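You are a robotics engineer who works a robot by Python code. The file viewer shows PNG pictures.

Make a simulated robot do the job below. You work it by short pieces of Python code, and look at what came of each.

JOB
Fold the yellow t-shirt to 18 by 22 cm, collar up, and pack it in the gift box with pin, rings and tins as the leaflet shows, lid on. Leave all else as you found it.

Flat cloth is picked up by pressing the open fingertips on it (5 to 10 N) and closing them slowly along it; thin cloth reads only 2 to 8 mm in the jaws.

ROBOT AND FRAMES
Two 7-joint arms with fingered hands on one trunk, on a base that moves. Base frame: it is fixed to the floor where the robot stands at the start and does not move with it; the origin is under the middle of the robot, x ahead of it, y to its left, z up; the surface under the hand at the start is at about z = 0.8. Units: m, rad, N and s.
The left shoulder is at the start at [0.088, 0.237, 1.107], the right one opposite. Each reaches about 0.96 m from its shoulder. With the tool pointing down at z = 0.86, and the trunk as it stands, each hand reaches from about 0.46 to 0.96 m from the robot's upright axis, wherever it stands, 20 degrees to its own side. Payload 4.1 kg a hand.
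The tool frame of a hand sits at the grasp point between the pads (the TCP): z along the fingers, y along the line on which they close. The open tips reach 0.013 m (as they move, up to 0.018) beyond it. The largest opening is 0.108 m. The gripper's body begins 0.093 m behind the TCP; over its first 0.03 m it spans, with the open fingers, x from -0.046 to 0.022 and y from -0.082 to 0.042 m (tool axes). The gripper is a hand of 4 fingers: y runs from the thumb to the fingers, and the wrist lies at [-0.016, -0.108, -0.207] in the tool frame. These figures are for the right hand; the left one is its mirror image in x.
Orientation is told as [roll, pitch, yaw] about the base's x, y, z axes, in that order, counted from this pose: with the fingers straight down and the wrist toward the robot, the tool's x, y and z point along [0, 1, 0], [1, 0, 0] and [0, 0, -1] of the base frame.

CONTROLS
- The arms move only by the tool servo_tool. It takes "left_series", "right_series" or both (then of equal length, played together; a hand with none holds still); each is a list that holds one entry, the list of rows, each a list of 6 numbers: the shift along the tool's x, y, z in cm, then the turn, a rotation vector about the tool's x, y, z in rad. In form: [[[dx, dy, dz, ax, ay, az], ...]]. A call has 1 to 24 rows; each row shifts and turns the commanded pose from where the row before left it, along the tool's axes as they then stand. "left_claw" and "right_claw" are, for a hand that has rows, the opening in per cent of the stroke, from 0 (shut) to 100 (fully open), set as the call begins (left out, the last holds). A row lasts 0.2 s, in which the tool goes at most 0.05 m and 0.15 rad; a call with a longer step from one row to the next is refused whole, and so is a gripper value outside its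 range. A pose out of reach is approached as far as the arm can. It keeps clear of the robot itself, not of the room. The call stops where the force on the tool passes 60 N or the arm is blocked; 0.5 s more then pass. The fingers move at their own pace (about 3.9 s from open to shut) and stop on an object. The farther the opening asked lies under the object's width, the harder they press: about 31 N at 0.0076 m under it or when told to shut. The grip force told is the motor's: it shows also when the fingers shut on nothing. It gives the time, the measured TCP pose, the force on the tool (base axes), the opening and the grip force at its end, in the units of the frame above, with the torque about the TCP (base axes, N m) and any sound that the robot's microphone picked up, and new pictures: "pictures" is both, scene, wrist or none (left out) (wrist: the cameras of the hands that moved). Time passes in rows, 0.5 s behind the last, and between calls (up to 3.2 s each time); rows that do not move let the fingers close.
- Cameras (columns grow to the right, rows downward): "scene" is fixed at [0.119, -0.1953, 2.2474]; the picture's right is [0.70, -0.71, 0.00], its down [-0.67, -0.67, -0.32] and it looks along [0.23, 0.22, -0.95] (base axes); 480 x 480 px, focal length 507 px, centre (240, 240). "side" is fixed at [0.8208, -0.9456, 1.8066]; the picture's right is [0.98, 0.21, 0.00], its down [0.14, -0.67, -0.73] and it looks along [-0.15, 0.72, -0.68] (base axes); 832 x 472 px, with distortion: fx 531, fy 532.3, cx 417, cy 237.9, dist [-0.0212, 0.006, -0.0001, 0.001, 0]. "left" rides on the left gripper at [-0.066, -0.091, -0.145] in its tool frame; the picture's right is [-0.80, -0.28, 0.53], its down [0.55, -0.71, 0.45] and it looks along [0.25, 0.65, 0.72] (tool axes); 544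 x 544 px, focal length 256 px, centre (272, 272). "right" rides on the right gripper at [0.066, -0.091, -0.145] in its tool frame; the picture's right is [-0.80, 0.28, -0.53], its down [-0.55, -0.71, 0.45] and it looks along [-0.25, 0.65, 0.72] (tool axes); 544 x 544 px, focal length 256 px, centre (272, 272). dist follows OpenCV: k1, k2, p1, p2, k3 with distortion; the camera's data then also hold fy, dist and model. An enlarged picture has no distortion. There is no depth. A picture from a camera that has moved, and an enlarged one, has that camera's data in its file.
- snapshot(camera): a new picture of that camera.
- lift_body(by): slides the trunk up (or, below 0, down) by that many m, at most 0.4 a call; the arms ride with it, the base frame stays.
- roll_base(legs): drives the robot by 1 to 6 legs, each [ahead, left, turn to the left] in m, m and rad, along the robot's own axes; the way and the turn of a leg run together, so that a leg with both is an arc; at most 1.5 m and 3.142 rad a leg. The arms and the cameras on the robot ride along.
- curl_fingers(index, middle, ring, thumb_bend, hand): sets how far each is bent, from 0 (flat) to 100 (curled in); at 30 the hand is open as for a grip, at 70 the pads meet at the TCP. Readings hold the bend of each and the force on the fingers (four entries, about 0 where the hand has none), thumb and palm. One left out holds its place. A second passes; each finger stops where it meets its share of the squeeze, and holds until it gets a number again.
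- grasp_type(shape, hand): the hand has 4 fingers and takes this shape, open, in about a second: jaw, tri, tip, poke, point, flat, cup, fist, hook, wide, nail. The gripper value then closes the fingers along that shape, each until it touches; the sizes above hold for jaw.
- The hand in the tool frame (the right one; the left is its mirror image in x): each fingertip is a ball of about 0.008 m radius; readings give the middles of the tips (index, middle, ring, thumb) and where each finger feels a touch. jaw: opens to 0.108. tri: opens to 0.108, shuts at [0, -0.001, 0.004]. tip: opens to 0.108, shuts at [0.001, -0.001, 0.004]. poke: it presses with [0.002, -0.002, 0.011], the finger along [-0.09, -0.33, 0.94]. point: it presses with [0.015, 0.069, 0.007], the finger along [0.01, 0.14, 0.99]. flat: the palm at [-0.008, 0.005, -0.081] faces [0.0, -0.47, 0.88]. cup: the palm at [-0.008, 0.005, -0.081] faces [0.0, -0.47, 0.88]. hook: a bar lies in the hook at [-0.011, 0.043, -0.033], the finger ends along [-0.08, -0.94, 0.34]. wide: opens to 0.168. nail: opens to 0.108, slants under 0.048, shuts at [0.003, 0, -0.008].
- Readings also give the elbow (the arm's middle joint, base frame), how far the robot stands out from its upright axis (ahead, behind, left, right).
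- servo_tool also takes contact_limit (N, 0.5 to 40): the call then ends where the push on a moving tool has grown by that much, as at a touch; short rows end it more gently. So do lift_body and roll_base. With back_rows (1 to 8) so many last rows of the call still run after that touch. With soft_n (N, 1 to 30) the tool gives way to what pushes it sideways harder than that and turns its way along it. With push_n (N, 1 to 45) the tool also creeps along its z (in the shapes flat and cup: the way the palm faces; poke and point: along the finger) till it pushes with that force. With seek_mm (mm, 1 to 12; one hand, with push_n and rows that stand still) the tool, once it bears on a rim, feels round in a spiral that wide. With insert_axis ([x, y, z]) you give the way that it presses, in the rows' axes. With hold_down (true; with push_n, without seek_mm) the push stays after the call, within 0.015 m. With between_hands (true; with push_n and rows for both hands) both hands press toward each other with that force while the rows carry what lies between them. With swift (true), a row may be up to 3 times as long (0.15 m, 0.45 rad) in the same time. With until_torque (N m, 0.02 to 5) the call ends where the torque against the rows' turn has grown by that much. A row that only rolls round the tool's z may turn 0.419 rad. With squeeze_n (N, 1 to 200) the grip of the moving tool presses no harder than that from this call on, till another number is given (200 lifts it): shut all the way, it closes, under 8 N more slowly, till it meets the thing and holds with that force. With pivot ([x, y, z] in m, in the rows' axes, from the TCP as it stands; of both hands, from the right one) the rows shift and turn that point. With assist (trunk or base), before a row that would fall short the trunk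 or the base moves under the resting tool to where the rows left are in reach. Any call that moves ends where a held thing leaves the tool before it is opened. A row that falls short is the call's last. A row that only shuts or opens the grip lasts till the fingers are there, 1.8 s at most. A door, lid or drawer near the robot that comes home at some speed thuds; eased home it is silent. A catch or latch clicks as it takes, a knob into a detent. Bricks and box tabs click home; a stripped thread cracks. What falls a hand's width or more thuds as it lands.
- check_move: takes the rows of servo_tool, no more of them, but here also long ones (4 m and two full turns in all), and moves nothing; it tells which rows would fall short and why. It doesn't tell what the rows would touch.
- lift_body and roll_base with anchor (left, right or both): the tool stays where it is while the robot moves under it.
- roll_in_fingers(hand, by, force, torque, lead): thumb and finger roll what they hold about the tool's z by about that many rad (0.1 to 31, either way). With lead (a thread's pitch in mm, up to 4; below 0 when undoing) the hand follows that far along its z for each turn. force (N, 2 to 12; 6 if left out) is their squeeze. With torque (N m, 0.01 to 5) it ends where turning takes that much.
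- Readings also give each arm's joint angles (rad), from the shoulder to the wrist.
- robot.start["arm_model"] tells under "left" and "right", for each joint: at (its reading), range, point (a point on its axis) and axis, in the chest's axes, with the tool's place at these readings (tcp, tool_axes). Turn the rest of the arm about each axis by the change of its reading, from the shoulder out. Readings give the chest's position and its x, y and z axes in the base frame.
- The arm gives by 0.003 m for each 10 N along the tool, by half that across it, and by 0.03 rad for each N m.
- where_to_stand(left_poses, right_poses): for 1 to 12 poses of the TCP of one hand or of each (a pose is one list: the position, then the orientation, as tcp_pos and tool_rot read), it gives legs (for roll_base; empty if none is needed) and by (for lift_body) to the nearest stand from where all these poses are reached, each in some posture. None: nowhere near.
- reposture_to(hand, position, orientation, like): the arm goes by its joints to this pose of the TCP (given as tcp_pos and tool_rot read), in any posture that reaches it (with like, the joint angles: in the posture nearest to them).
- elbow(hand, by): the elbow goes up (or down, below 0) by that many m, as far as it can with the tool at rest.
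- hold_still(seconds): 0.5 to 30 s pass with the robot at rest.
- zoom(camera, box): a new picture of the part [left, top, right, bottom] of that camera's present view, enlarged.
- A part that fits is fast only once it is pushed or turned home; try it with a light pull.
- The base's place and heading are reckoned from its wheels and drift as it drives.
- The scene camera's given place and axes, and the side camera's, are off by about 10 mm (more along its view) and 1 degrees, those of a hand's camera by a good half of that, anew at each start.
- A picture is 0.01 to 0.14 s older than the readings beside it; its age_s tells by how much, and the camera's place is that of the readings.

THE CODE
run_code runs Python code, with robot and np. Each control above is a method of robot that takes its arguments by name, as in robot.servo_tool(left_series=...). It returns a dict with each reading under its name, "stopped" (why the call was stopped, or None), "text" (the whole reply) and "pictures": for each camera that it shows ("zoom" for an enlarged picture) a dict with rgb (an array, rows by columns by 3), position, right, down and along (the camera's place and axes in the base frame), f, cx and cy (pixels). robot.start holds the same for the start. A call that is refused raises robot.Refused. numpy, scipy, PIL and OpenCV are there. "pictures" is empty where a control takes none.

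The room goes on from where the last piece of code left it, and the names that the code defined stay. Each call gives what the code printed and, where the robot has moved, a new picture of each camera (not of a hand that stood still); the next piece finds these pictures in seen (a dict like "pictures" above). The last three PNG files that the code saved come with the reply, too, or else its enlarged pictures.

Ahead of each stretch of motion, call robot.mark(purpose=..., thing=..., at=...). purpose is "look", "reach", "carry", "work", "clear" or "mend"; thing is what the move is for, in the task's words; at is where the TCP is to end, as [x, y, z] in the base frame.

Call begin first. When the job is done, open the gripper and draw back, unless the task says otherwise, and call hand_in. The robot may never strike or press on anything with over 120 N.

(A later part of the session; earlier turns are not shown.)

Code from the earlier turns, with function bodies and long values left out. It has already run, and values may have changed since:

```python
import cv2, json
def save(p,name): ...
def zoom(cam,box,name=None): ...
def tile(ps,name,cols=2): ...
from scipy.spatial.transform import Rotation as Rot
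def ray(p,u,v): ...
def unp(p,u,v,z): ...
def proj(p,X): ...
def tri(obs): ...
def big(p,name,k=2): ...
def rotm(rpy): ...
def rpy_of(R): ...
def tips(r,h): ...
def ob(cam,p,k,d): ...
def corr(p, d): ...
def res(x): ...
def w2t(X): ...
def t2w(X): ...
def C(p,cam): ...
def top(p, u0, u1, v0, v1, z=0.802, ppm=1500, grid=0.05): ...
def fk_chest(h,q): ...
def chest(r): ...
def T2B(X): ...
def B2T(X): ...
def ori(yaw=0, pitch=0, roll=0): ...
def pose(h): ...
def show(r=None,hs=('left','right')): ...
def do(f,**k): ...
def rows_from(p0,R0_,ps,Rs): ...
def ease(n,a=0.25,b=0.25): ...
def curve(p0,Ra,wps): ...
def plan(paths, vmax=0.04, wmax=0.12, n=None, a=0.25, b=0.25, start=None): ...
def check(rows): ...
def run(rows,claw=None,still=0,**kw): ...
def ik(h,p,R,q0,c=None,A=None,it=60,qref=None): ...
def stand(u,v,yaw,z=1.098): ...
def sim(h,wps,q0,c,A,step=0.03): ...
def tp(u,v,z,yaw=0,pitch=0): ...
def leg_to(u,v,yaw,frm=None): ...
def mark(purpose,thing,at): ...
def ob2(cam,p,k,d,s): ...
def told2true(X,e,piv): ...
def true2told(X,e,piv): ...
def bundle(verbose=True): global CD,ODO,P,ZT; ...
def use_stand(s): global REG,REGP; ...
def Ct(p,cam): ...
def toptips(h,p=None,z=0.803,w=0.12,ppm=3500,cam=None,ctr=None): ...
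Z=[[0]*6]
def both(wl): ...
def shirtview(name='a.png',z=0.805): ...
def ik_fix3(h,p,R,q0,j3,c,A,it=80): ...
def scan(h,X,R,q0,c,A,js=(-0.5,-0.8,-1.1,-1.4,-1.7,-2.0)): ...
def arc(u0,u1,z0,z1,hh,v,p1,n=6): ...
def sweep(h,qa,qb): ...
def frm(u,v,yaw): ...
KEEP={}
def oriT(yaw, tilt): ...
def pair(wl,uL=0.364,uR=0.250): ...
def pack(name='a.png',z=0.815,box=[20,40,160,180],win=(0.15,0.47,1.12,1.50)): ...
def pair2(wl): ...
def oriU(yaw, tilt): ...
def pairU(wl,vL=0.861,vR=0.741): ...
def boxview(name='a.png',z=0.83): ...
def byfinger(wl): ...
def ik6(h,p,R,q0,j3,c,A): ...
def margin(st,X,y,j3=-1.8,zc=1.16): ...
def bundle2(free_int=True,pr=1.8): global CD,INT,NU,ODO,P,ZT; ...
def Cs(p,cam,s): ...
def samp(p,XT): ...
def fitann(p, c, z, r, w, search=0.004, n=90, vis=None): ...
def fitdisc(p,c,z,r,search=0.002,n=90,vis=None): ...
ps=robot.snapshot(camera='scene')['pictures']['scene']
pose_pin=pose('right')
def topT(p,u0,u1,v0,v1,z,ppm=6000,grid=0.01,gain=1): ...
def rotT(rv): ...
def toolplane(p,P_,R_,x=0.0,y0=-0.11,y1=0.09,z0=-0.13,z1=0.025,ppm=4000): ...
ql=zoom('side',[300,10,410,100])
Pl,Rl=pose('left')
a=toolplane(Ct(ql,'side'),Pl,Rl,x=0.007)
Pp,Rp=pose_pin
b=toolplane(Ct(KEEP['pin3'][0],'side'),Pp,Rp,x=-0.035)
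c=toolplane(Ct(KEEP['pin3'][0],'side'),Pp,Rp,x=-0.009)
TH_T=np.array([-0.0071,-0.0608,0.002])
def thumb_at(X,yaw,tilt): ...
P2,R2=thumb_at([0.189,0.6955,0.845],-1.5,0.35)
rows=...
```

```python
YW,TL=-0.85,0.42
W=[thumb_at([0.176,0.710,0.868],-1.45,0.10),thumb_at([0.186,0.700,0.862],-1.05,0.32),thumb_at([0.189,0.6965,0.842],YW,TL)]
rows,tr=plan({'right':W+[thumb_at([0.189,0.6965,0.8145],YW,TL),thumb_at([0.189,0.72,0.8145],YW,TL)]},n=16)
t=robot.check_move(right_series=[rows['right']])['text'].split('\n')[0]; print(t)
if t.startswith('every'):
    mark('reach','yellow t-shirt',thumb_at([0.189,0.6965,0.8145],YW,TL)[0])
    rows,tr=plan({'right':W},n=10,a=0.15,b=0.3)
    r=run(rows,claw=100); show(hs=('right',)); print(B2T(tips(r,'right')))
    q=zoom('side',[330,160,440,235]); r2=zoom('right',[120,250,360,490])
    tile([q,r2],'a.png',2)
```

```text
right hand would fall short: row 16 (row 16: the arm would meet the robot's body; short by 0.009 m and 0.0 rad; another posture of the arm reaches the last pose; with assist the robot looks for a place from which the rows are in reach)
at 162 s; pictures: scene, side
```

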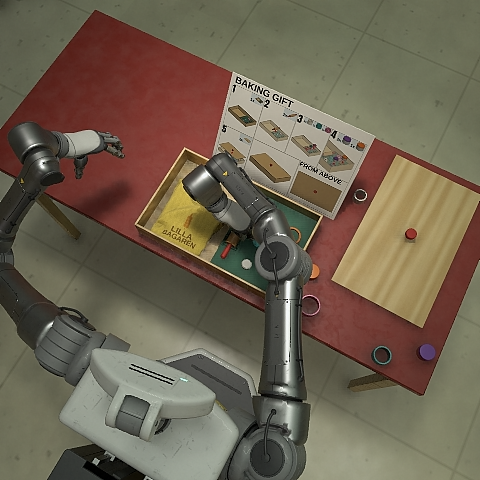

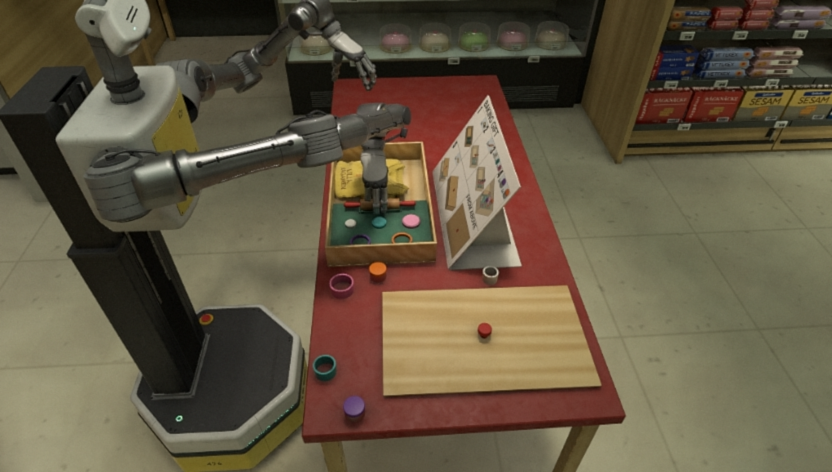

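```python
YW,TL=-0.75,0.41
W=[thumb_at([0.174,0.710,0.870],-1.43,0.08),thumb_at([0.185,0.700,0.864],-1.0,0.30),thumb_at([0.188,0.6965,0.842],YW,TL)]
rows,tr=plan({'right':W+[thumb_at([0.188,0.6965,0.8145],YW,TL),thumb_at([0.188,0.72,0.8145],YW,TL)]},n=18)
t=robot.check_move(right_series=[rows['right']])['text'].split('\n')[0]; print(t)
if t.startswith('every'):
    mark('reach','yellow t-shirt',thumb_at([0.188,0.6965,0.8145],YW,TL)[0])
    rows,tr=plan({'right':W},n=10,a=0.15,b=0.3)
    r=run(rows,claw=100); show(hs=('right',)); print(B2T(tips(r,'right')))
    q=zoom('side',[330,160,440,235]); r2=zoom('right',[120,250,360,490])
    tile([q,r2],'a.png',2)
```

```text
every row is in reach
t 164.7 stopped None {}
  right T [0.233  0.6644 0.8682] rpy [-0.002 -0.407 -0.756] F [0.8, 0.7, 1.5] open 0.1066 grip 0.1 ff [0.0, 0.0, 0.0, 0.0, 0.1, 0.0]
[[0.281  0.633  0.8886]
 [0.2686 0.6176 0.8873]
 [0.1921 0.6661 0.9202]
 [0.188  0.6967 0.8423]]
at 165 s; pictures: scene, right, side, a.png
```

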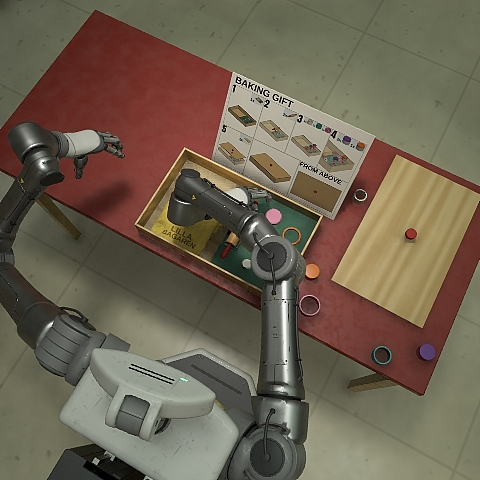

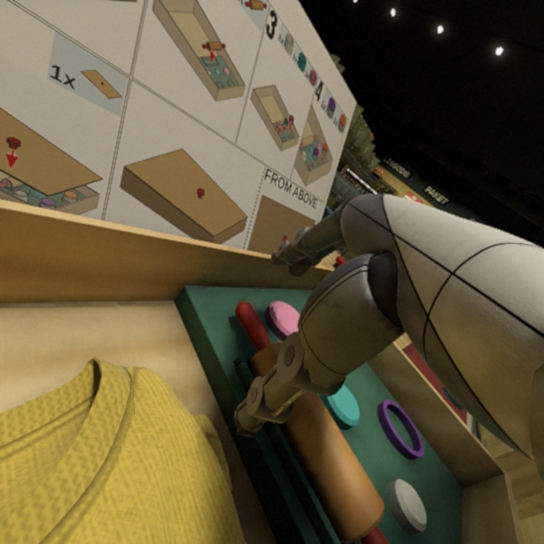

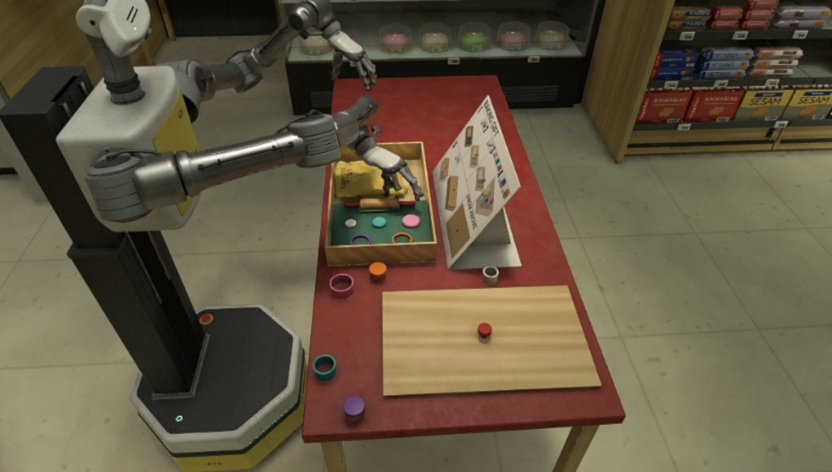

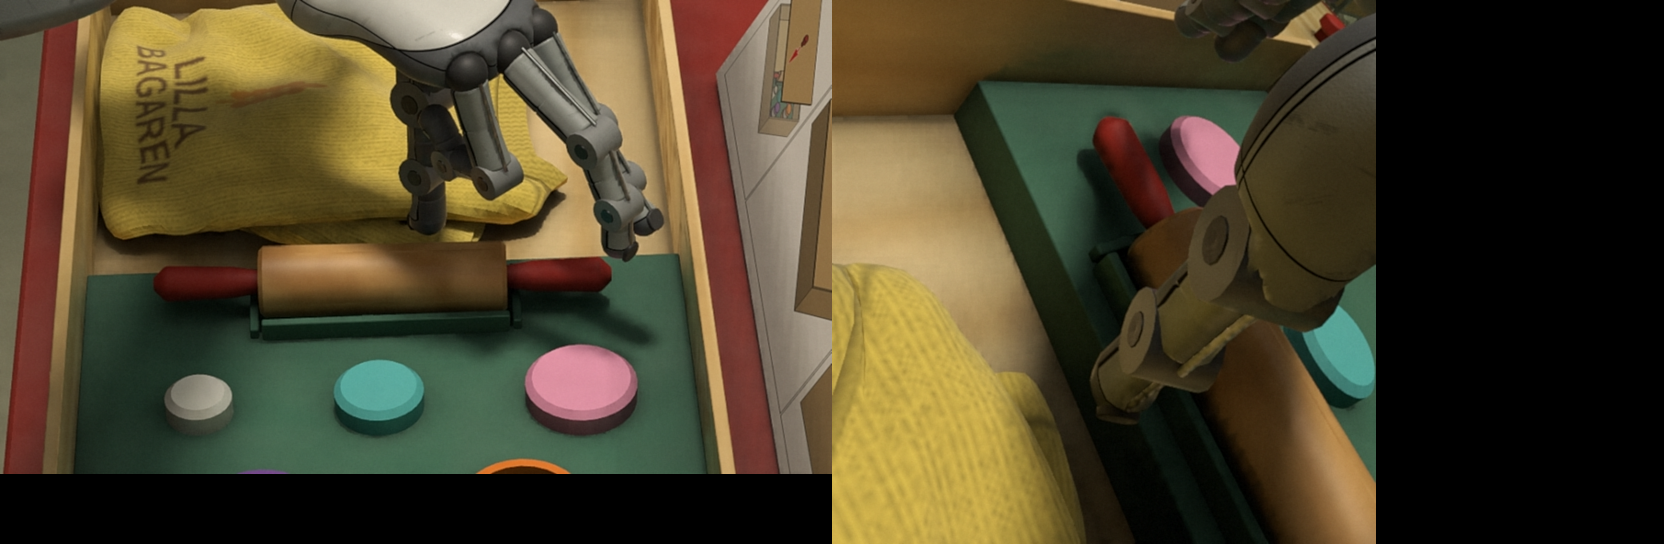

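```python
p,R=pose('right'); c=B2T(p)
rows,tr=plan({'right':[(T2B(c+[0,-0.0003,-0.028]),R)]},n=5,a=0.2,b=0.4)
r=run(rows,contact_limit=7); show(hs=('right',)); tt=B2T(tips(r,'right'))[3]; print(tt)
r1=zoom('right',[150,330,330,510])
if tt[2]<0.8185:
    p,R=pose('right'); c=B2T(p)
    mark('work','yellow t-shirt',T2B(c+[0,0.021,0]))
    rows,tr=plan({'right':[(T2B(c+[0,0.021,0.0003]),R)]},n=6,a=0.3,b=0.3)
    r=run(rows); show(hs=('right',)); print(B2T(tips(r,'right'))[3])
q=zoom('side',[330,160,440,235]); r2=zoom('right',[150,330,330,510])
tile([r1,r2,q],'a.png',2)
```

```text
t 166.3 stopped None {}
  right T [0.233  0.6647 0.8406] rpy [-0.002 -0.405 -0.756] F [-0.1, -0.2, 5.0] open 0.1059 grip 0.1 ff [0.0, 0.0, 0.0, 0.0, 0.1, 0.1]
[0.188  0.6971 0.8149]
t 167.7 stopped None {}
  right T [0.2329 0.6849 0.8406] rpy [-0.002 -0.405 -0.756] F [-0.7, -1.7, 2.4] open 0.108 grip 0.0 ff [0.0, 0.0, 0.1, 0.1, 0.1, 0.0]
[0.1879 0.7173 0.8149]
at 168 s; pictures: scene, right, side, a.png
```

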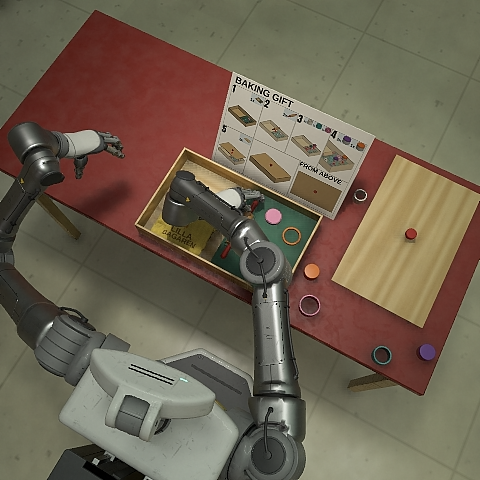

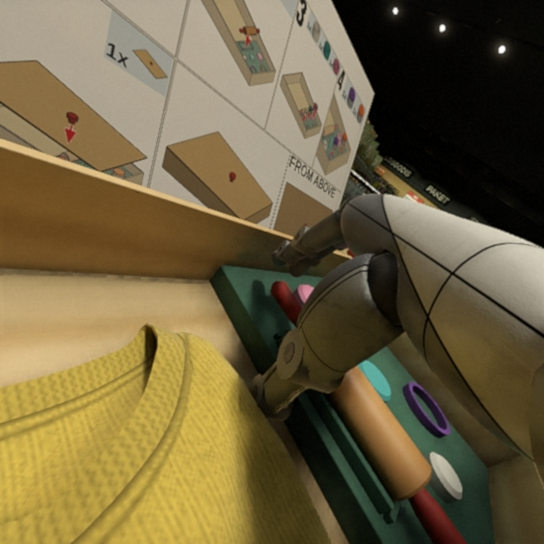

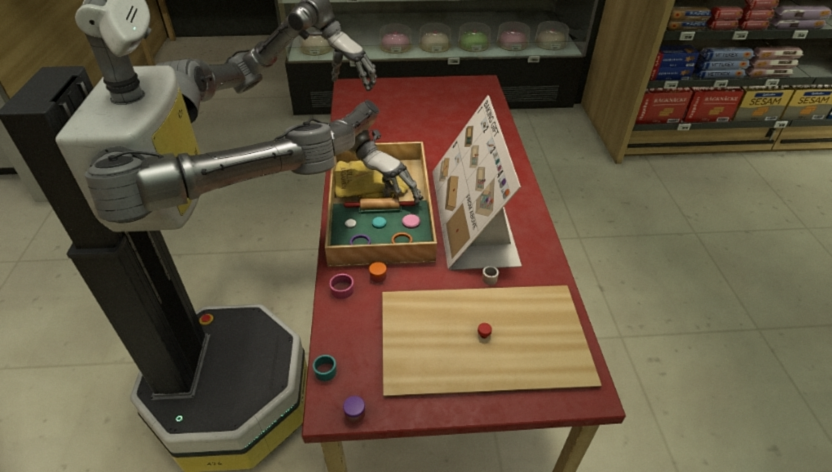

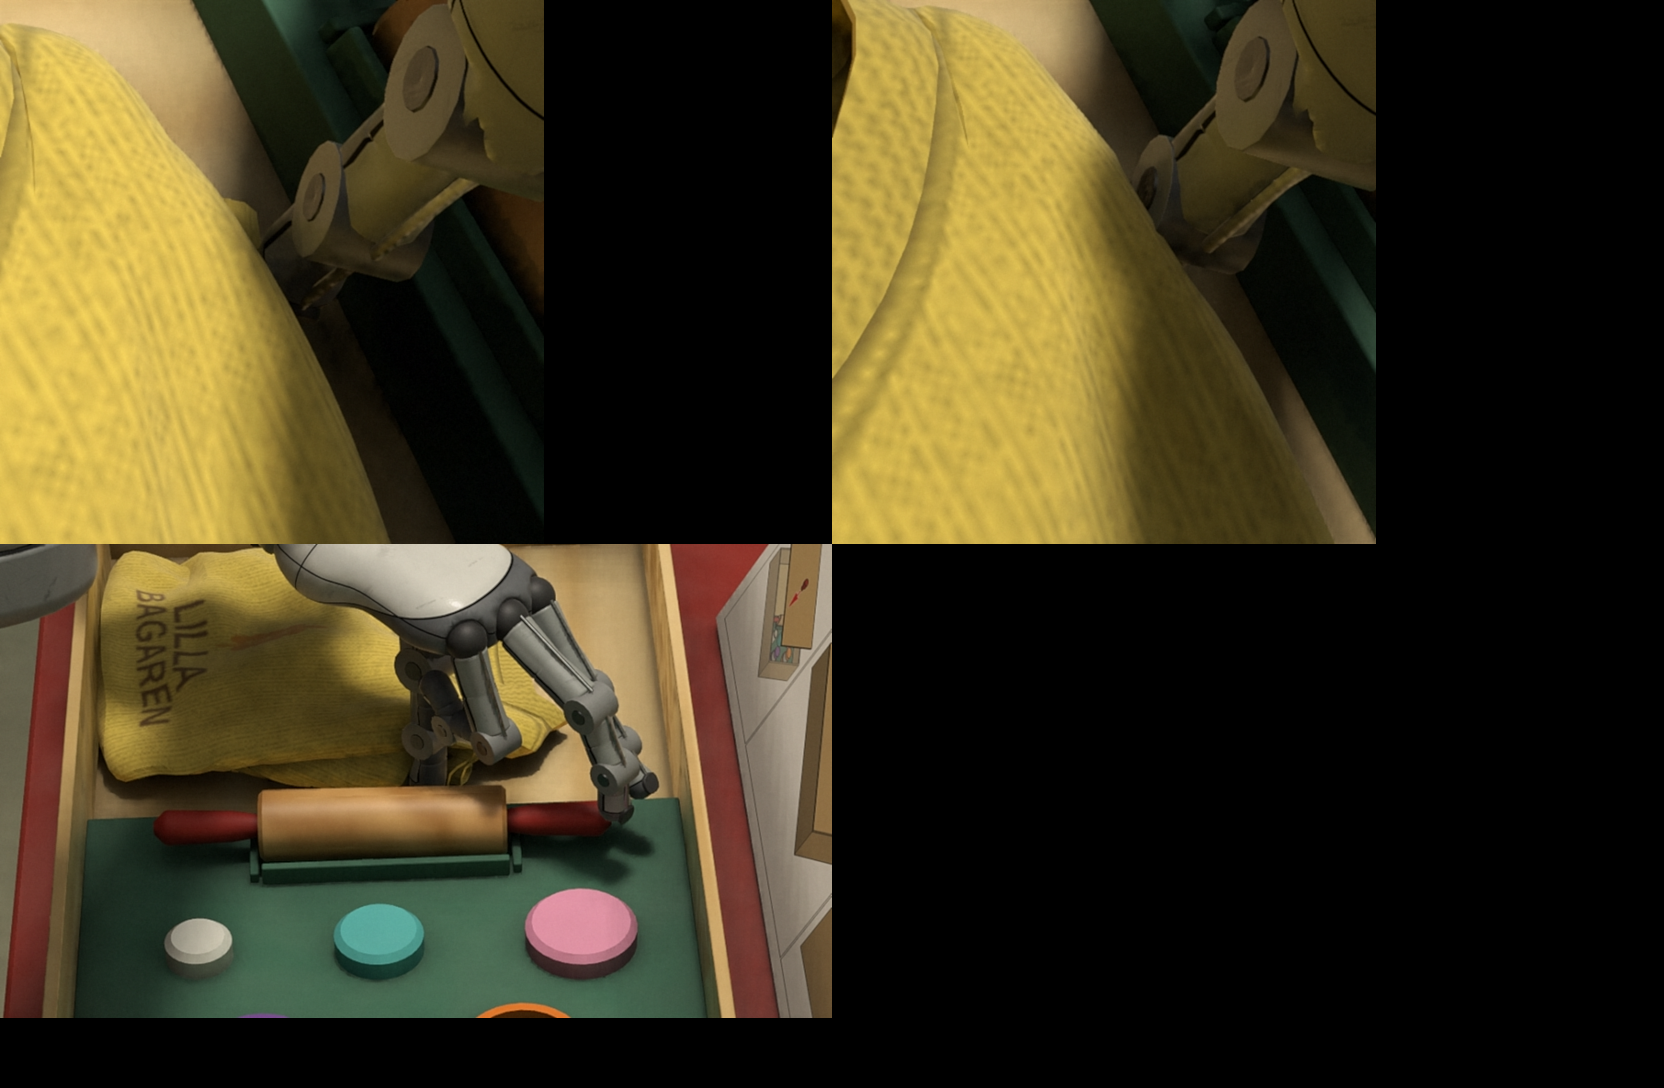

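```python
W=[thumb_at([0.188,0.705,0.8175],YW,TL),thumb_at([0.188,0.700,0.845],YW,TL-0.03),thumb_at([0.18,0.68,0.90],-0.65,0.2)]
mark('clear','yellow t-shirt',W[-1][0])
rows,tr=plan({'right':W},vmax=0.02,a=0.3,b=0.25); print(len(rows['right']))
r=run(rows); show(hs=('right',))
q=zoom('side',[320,130,450,215]); s=zoom('scene',[130,135,260,265]); pr=robot.snapshot(camera='right')['pictures']['right']; pl=robot.snapshot(camera='left')['pictures']['left']
tile([topT(Ct(x,c_),0.02,0.30,0.66,0.92,0.818,ppm=2900,grid=0.02,gain=1.3) for x,c_ in((q,'side'),(s,'scene'),(pr,'right'),(pl,'left'))],'a.png',2)
```

```text
5
t 169.5 stopped None {}
  right T [0.2313 0.6501 0.9139] rpy [ 0.005 -0.204 -0.644] F [0.0, -1.0, 0.2] open 0.108 grip 0.2 ff [0.1, 0.0, 0.0, 0.0, 0.0, 0.0]
at 169 s; pictures: scene, right, side, a.png
```

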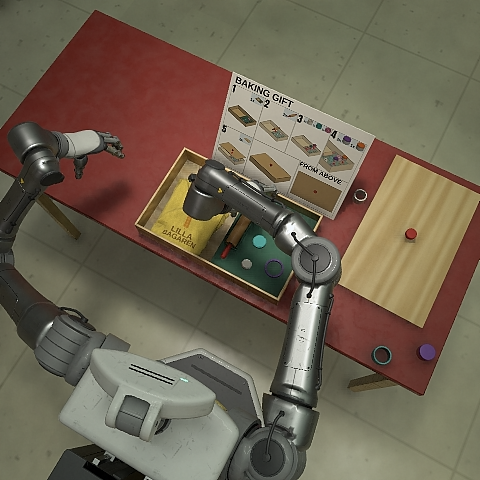

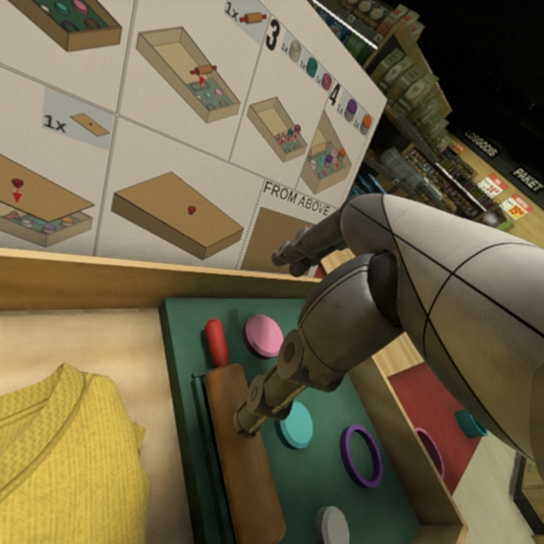

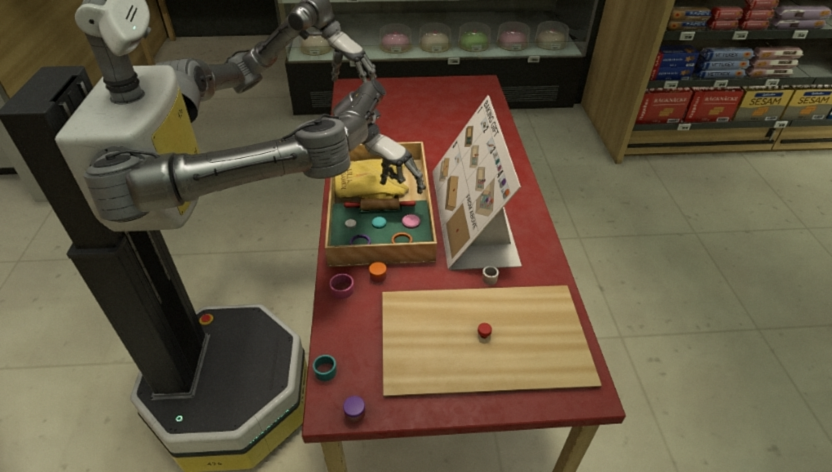

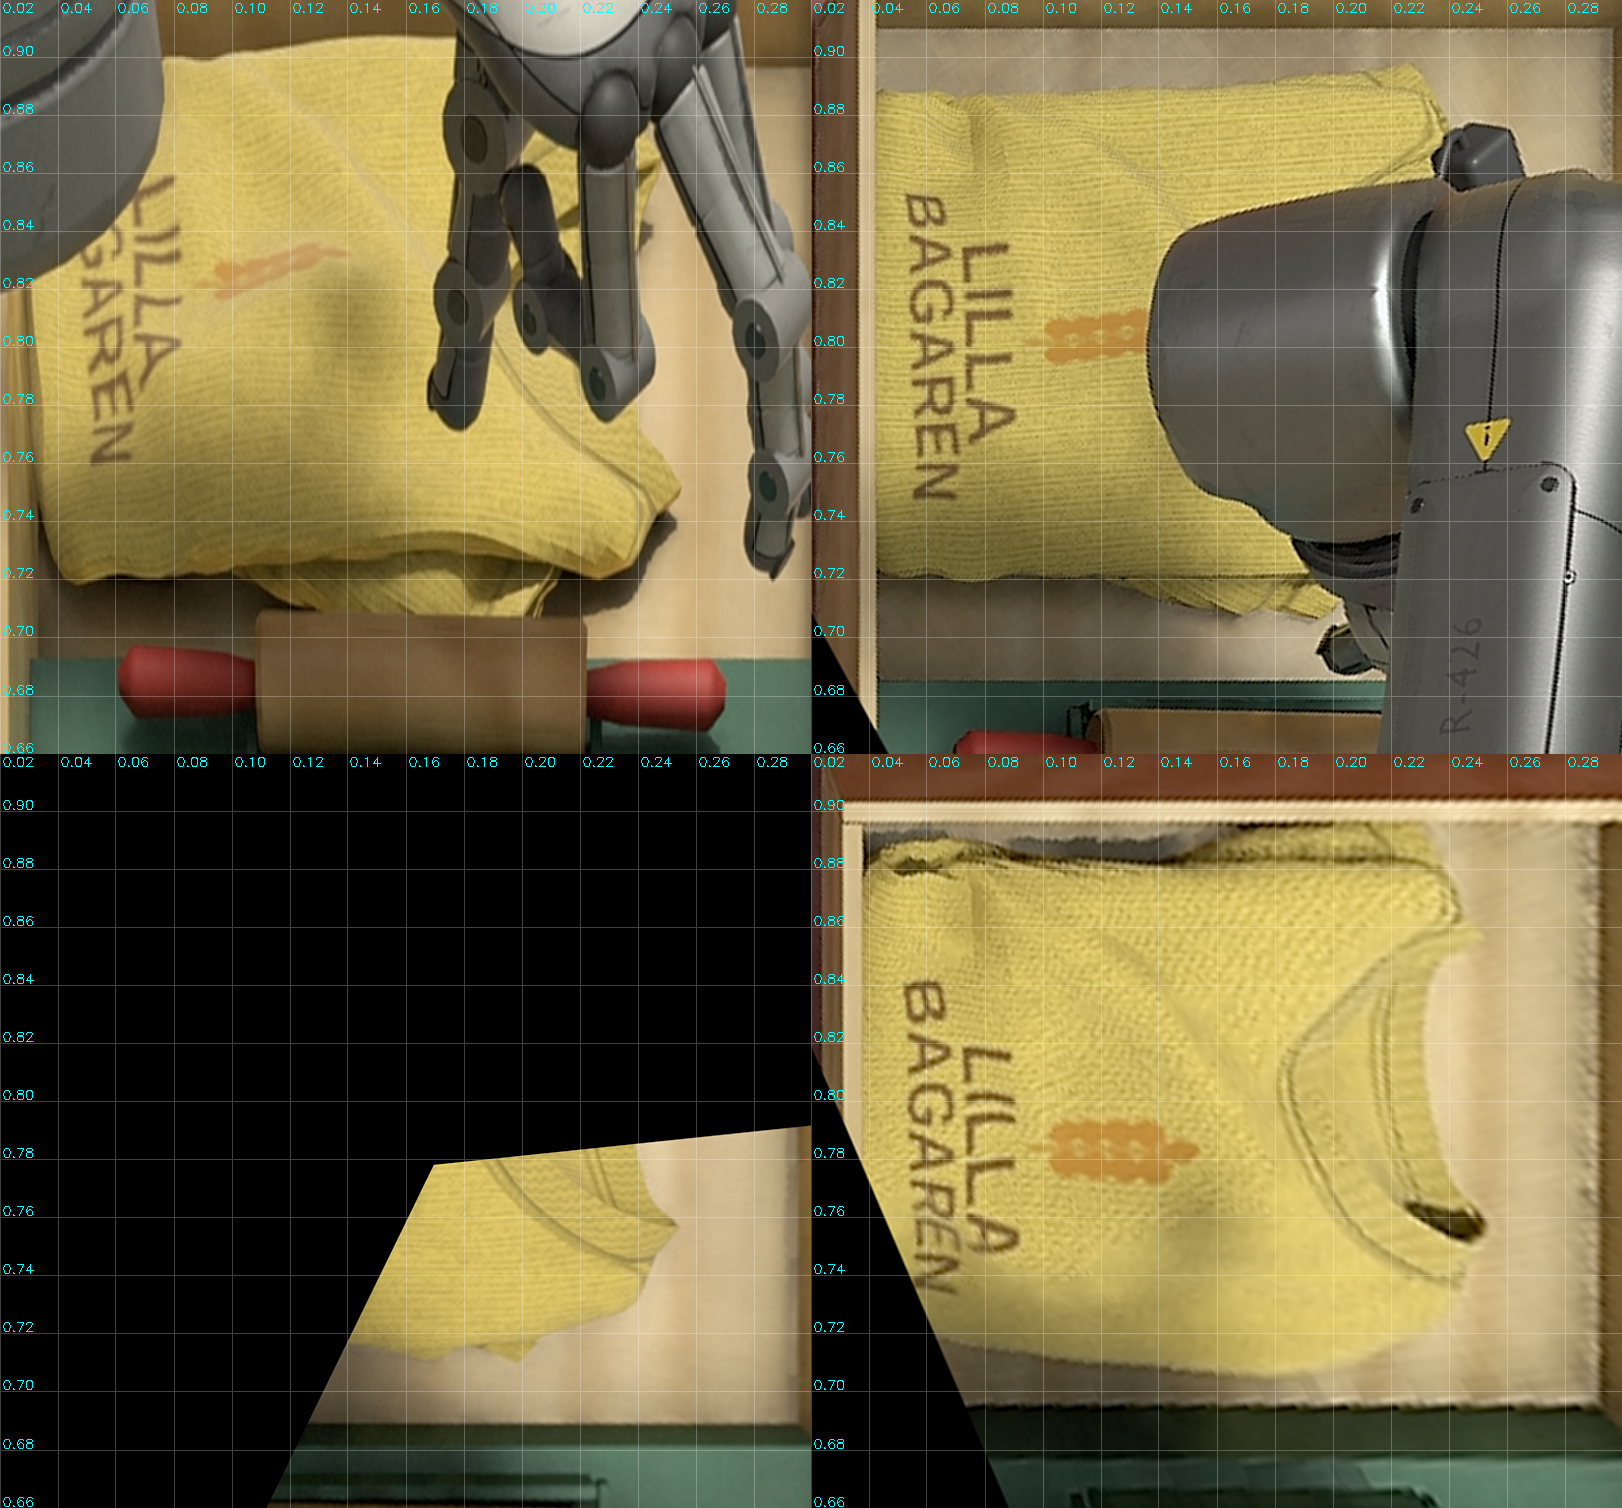

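```python
print(list(KEEP.keys()))
s2=zoom('scene',[150,150,230,230]); l2=zoom('left',[0,150,300,450]); r2=zoom('right',[60,360,220,520])
KEEP['tuck1']=(q,s,pr,pl,s2,l2,r2)
ims=[topT(Ct(x,c_),0.12,0.28,0.85,0.93,0.810,ppm=5000,grid=0.01,gain=1.3) for x,c_ in((ps,'scene'),(s2,'scene'),(pl,'left'))]
ims.append(topT(Ct(r2,'right'),0.12,0.28,0.67,0.75,0.812,ppm=5000,grid=0.01,gain=1.3))
ims.append(topT(Ct(s,'scene'),0.12,0.28,0.67,0.75,0.812,ppm=5000,grid=0.01,gain=1.3))
ims.append(topT(Ct(q,'side'),0.12,0.28,0.67,0.75,0.812,ppm=5000,grid=0.01,gain=1.3))
tile(ims,'a.png',2)
```

```text
['scene_tray', 'scene_pinside', 'scene_white', 'scene_lid', 'scene_boxL', 'side_tray', 'side_near', 'side_pin', 'side_white', 'side_knob', 'side_boxL', 'pin1', 'pin2', 'pin3', 'tray_before_pin', 'pin4']
at 169 s; pictures: a.png
```

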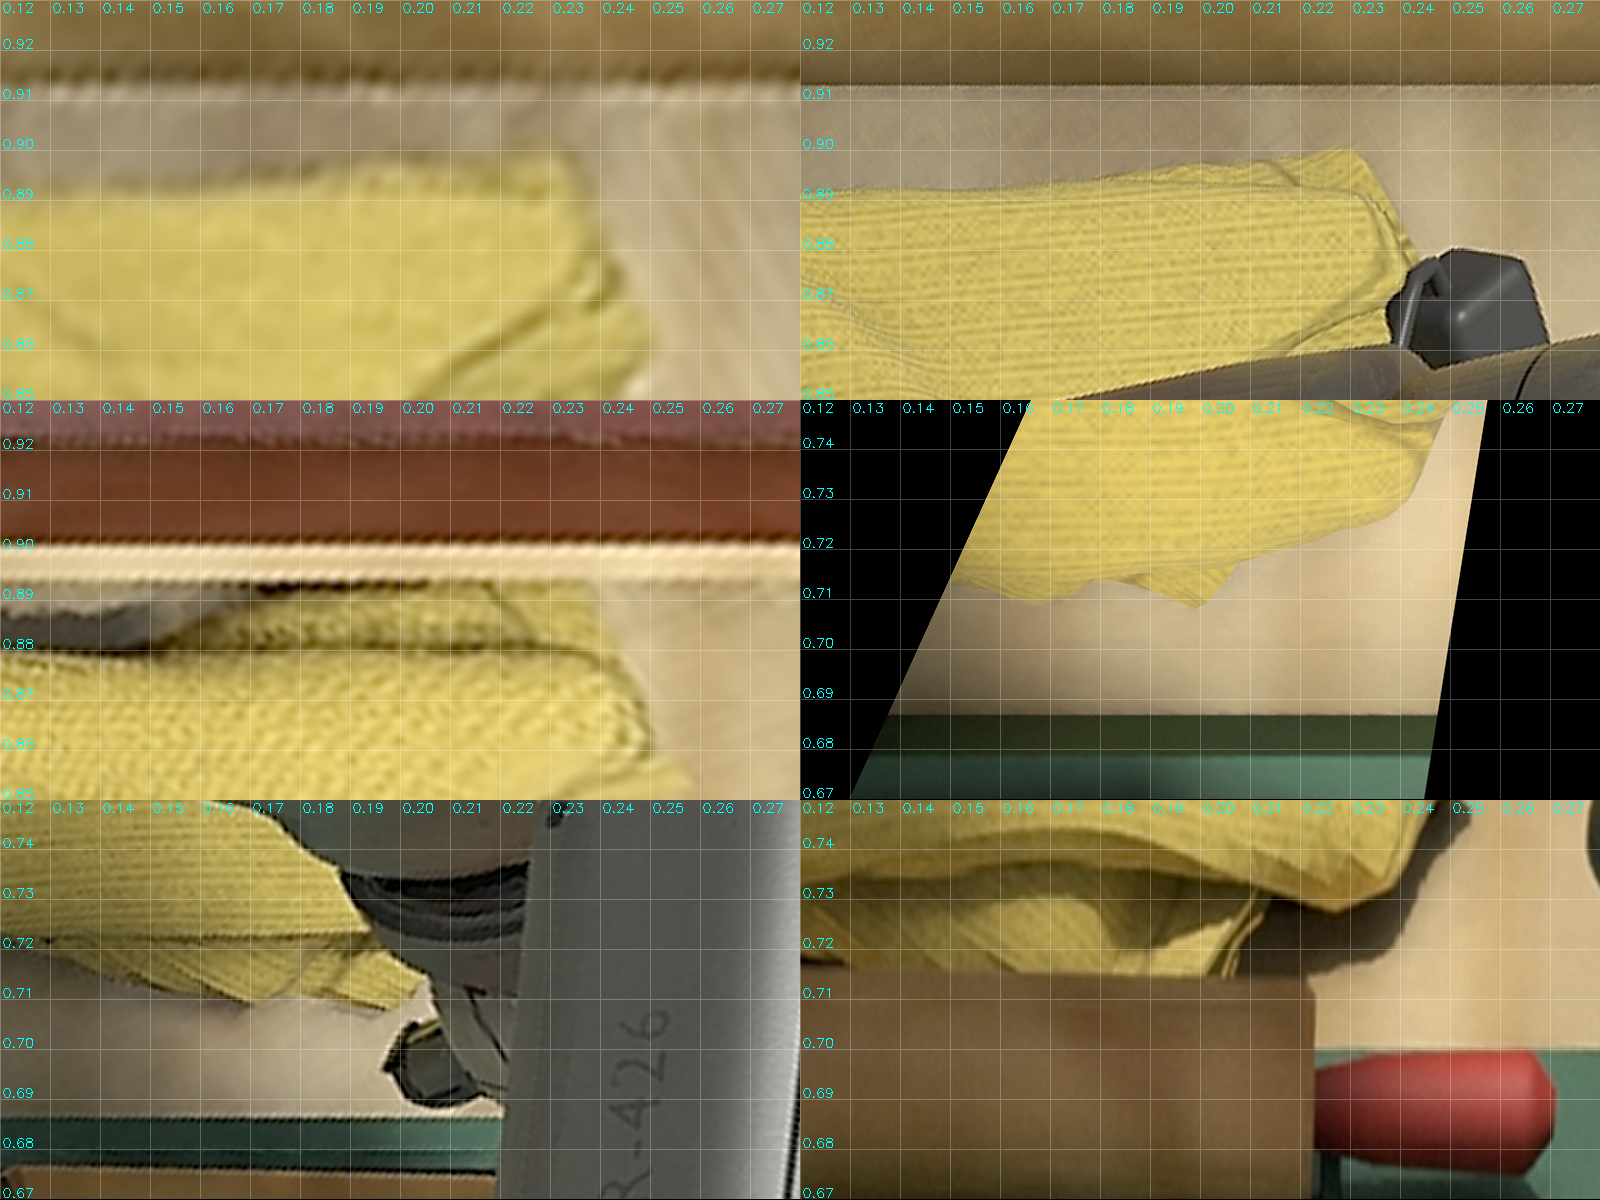

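```python
def handpts(open_=0.108):
    o=open_/2+0.008
    pts=[]
    def seg(a,b,r,n=5):
        for t in np.linspace(0,1,n): pts.append((*(np.array(a)*(1-t)+np.array(b)*t),r))
    for x in(0.010,-0.010):
        seg((x,o,0.004),(x,o*0.6+0.03,-0.02),0.0095,3); seg((x,o*0.6+0.03,-0.02),(x,o*0.35+0.044,-0.05),0.012,3); seg((x,o*0.35+0.044,-0.05),(x,0.033,-0.10),0.013,4)
    seg((-0.03,0.023,-0.03),(-0.03,-0.005,-0.044),0.011,3); seg((-0.03,0.023,-0.03),(-0.03,0.028,-0.08),0.012,3)
    seg((-0.003,-o,0.002),(-0.002,-(o*0.6+0.021),-0.018),0.0095,3); seg((-0.002,-(o*0.6+0.021),-0.018),(0,-(o*0.25+0.035),-0.05),0.012,3); seg((0,-(o*0.25+0.035),-0.05),(0.004,-0.04,-0.09),0.019,3)
    for x in(0.002,-0.028): seg((x,0.015,-0.10),(x*0.7-0.004,-0.06,-0.14),0.024,5)
    seg((-0.016,-0.07,-0.15),(-0.016,-0.108,-0.207),0.045,3)
    seg((0.066,-0.091,-0.145),(0.072,-0.10,-0.16),0.02,2); seg((0.07,-0.10,-0.16),(0.0,-0.08,-0.16),0.012,4)
    return np.array(pts)
def d_leaflet(X):
    # distance to the wedge behind the sheet
    n=np.array([-1,0,0.571])/np.hypot(1,0.571)
    a=(X-[0.336,0,0.802])@n
    D=np.stack([a,0.428-X[:,1],X[:,1]-0.849,X[:,2]-1.066,X[:,0]-0.53],1)
    return np.where((D>0).any(1),np.linalg.norm(np.maximum(D[:,[0,1,2]],0),axis=1).clip(min=0)+0*a if False else np.maximum(np.linalg.norm(np.maximum(D[:,[0,1,2]],0),axis=1),D.max(1)),D.max(1))
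def d_box(X,lo,hi):
    d=np.maximum(np.array(lo)-X,X-np.array(hi)); return np.where((d>0).any(1),np.linalg.norm(np.maximum(d,0),axis=1),d.max(1))
WALLS=[([0.026,0.458,0.8],[0.033,0.9195,0.87]),([0.301,0.458,0.8],[0.308,0.9195,0.87]),([0.026,0.458,0.8],[0.308,0.465,0.87]),([0.026,0.9125,0.8],[0.308,0.9195,0.87])]
def clear(tr,open_=0.07,extra=None):
    H=handpts(open_)
    if extra is not None: H=np.vstack([H,extra])
    out=[]
    for p,R in zip(*tr):
        X=B2T(p+H[:,:3]@R.T)
        out.append((np.min(d_leaflet(X)-H[:,3]),min(np.min(d_box(X,*w)-H[:,3]) for w in WALLS)))
    out=np.array(out); print('leaflet',out[:,0].round(3)); print('walls  ',out[:,1].round(3))
g=np.array([0.4392,0.390,0.821])
W=[(T2B([0.26,0.50,0.93]),ori(-0.35)),(T2B([0.36,0.385,0.92]),ori(0.0)),(T2B([0.428,0.384,0.885]),ori(0.1)),(T2B(g+[0,0,0.035]),ori(0.1))]
rows,tr=plan({'right':W+[(T2B(g),ori(0.1))]},vmax=0.04); check(rows); clear(tr['right'],0.065)
q=zoom('side',[465,255,515,295]); s=zoom('scene',[345,180,377,212])
for x,c_ in((q,'side'),(s,'scene')): print(fitann(Ct(x,c_),(0.4392,0.390),0.829,0.01745,0.0033)) if False else None
```

```text
['every row is in reach', 'right fingertips at the last pose, as now bent (base frame): [[0.851, -0.034, 0.816], [0.859, -0.053, 0.815], [0.8, -0.091, 0.88], [0.743, -0.09, 0.818]]']
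leaflet [0.106 0.106 0.103 0.094 0.078 0.058 0.032 0.021 0.021 0.016 0.009 0.009
 0.009]
walls   [0.049 0.051 0.051 0.049 0.046 0.047 0.057 0.076 0.089 0.102 0.1   0.094
 0.083]
at 169 s; pictures: scene, side, 294_zoom.png, 295_zoom.png
```

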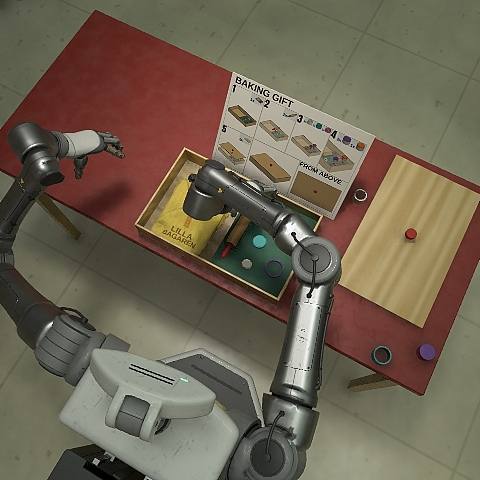

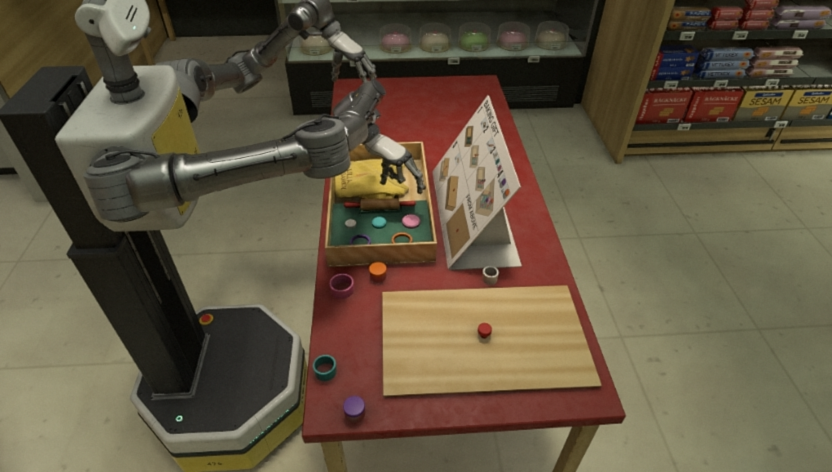

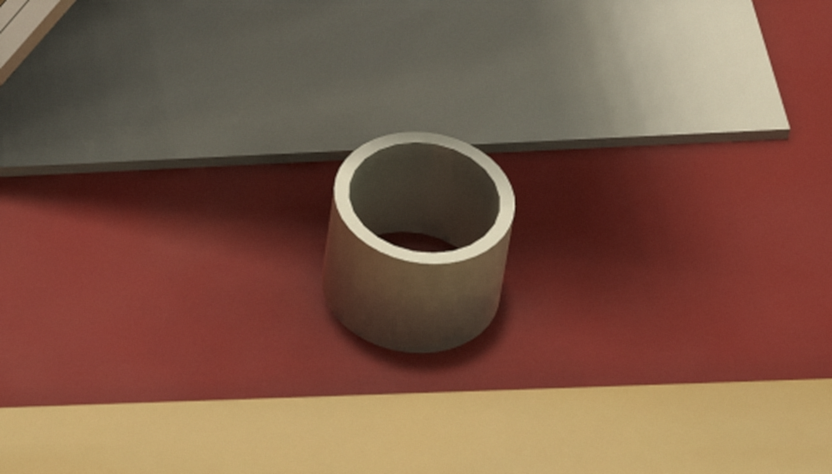

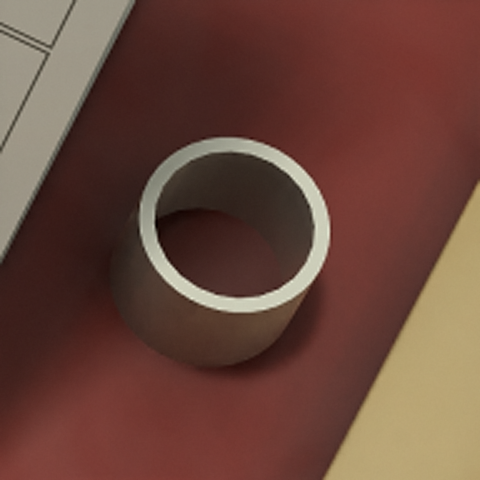

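```python
W=[(T2B([0.26,0.50,0.93]),ori(-0.38)),(T2B([0.36,0.380,0.92]),ori(-0.05)),(T2B([0.428,0.382,0.885]),ori(0.02)),(T2B(g+[0,-0.001,0.03]),ori(0.02))]
mark('reach','white ring',T2B(g))
rows,tr=plan({'right':W},vmax=0.036,b=0.4); clear(tr['right'],0.065)
r=run(rows,claw=52); show(hs=('right',)); print(r['right_fingertips'],r['right_joint angles'])
r1=zoom('right',[170,280,330,440]); q=zoom('side',[440,200,560,300])
print(fitann(Ct(r1,'right'),(0.4392,0.390),0.829,0.01745,0.0033))
tile([r1,q],'a.png',2)
```

```text
leaflet [0.106 0.106 0.104 0.096 0.083 0.066 0.043 0.028 0.029 0.028 0.022 0.018
 0.015 0.013]
walls   [0.049 0.05  0.051 0.049 0.047 0.047 0.051 0.069 0.084 0.093 0.101 0.101
 0.099 0.096]
t 172.8 stopped None {}
  right T [0.4381 0.3881 0.8497] rpy [0.002 0.005 0.014] F [0.9, -0.3, 2.1] open 0.0562 grip 0.0 ff [0.0, 0.0, 0.0, 0.1, 0.0, 0.0]
[[0.009, 0.0348, 0.0037], [-0.0105, 0.0359, 0.0033], [-0.0269, -0.0085, -0.0593], [-0.0032, -0.0361, 0.0027]] [1.367, 0.623, -1.372, 0.817, -1.878, 0.831, -2.546]
(array([0.439 , 0.3908]), np.float64(0.015699282890517197), np.float64(0.018983216974890332), 0.9685534591194969)
at 173 s; pictures: scene, right, side, a.png
```

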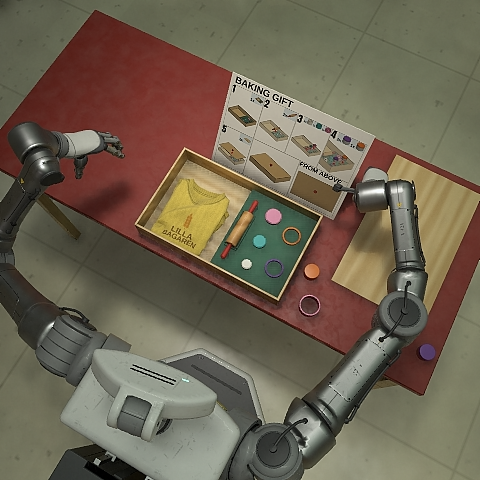

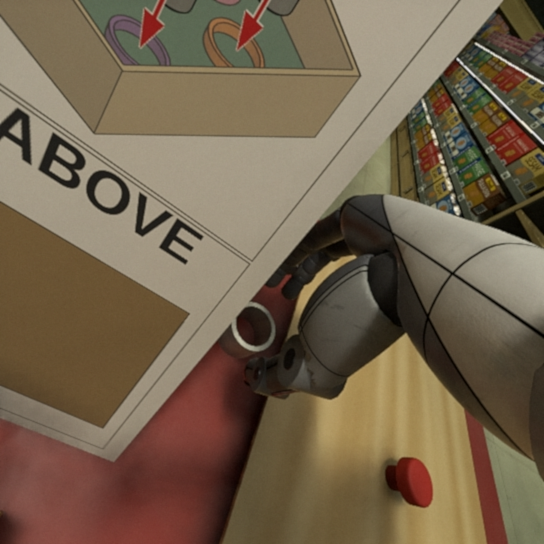

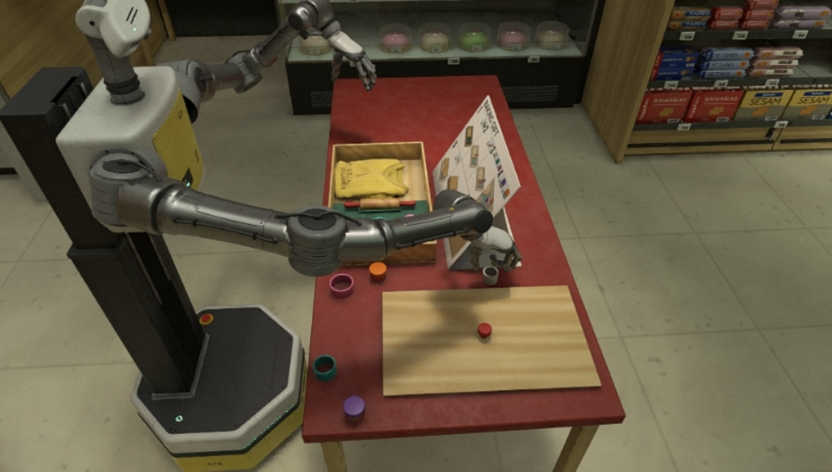

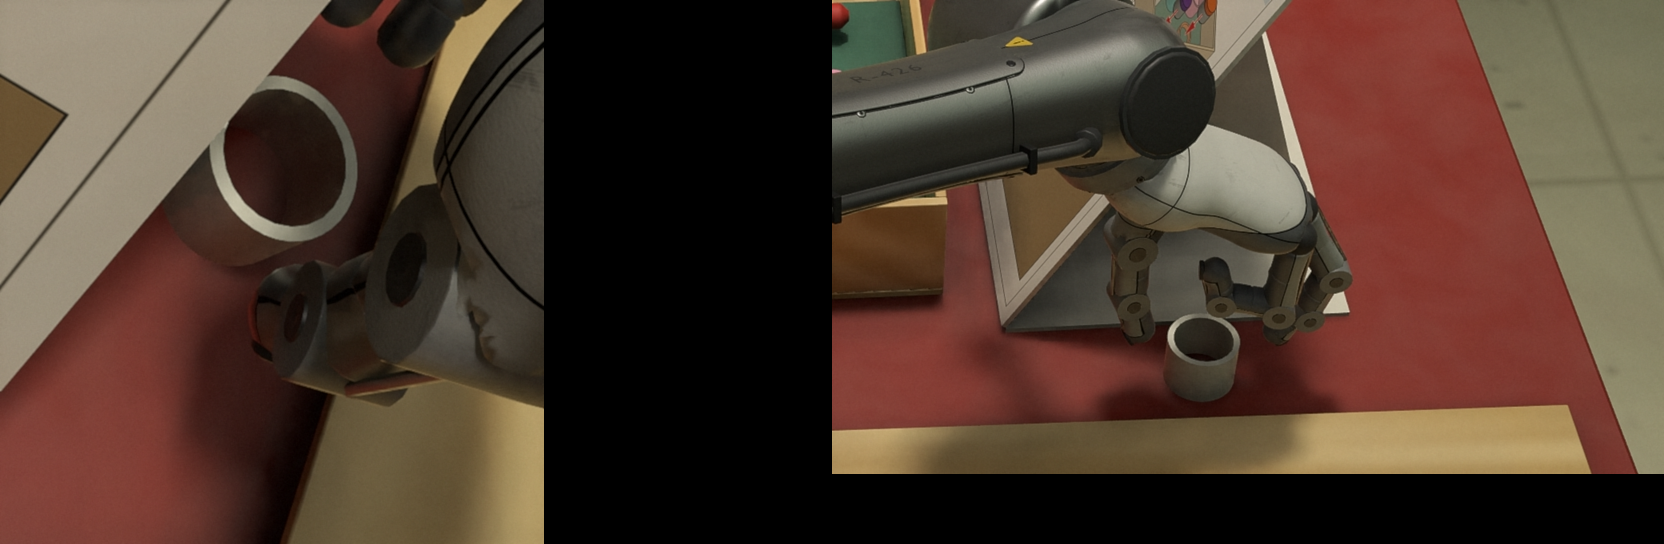

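```python
g=np.array([0.4385,0.3912,0.8215])
rows,tr=plan({'right':[(T2B(g),ori(0.02))]},n=4,a=0.3,b=0.5)
r=run(rows,claw=45); 
r=run({'right':Z},claw=0,squeeze_n=5); show(hs=('right',)); print(r['right_fingertips'],r.get('right_touch'))
RB=[205,265,335,395]
r1=zoom('right',RB); q=zoom('side',[455,240,535,300])
print(fitann(Ct(r1,'right'),(0.4392,0.390),0.829,0.01745,0.0033))
tile([r1,q],'a.png',2)
```

```text
t 175.4 stopped None {}
  right T [0.439  0.3915 0.822 ] rpy [ 0.    -0.004  0.019] F [0.3, 0.5, 2.4] open 0.0326 grip 4.1 ff [1.5, 1.5, 0.0, 0.0, 2.8, 0.1]
[[0.0088, 0.023, 0.0033], [-0.0095, 0.0235, 0.0039], [-0.0268, -0.0075, -0.0642], [-0.0018, -0.0261, 0.0033]] [[0.0064, 0.0166, 0.0035], [-0.0075, 0.017, 0.0037], None, [-0.0011, -0.0194, 0.0029]]
(array([0.4389, 0.3909]), np.float64(0.01570241986495441), np.float64(0.01895467665711485), 0.8539325842696629)
at 175 s; pictures: scene, right, side, a.png
```

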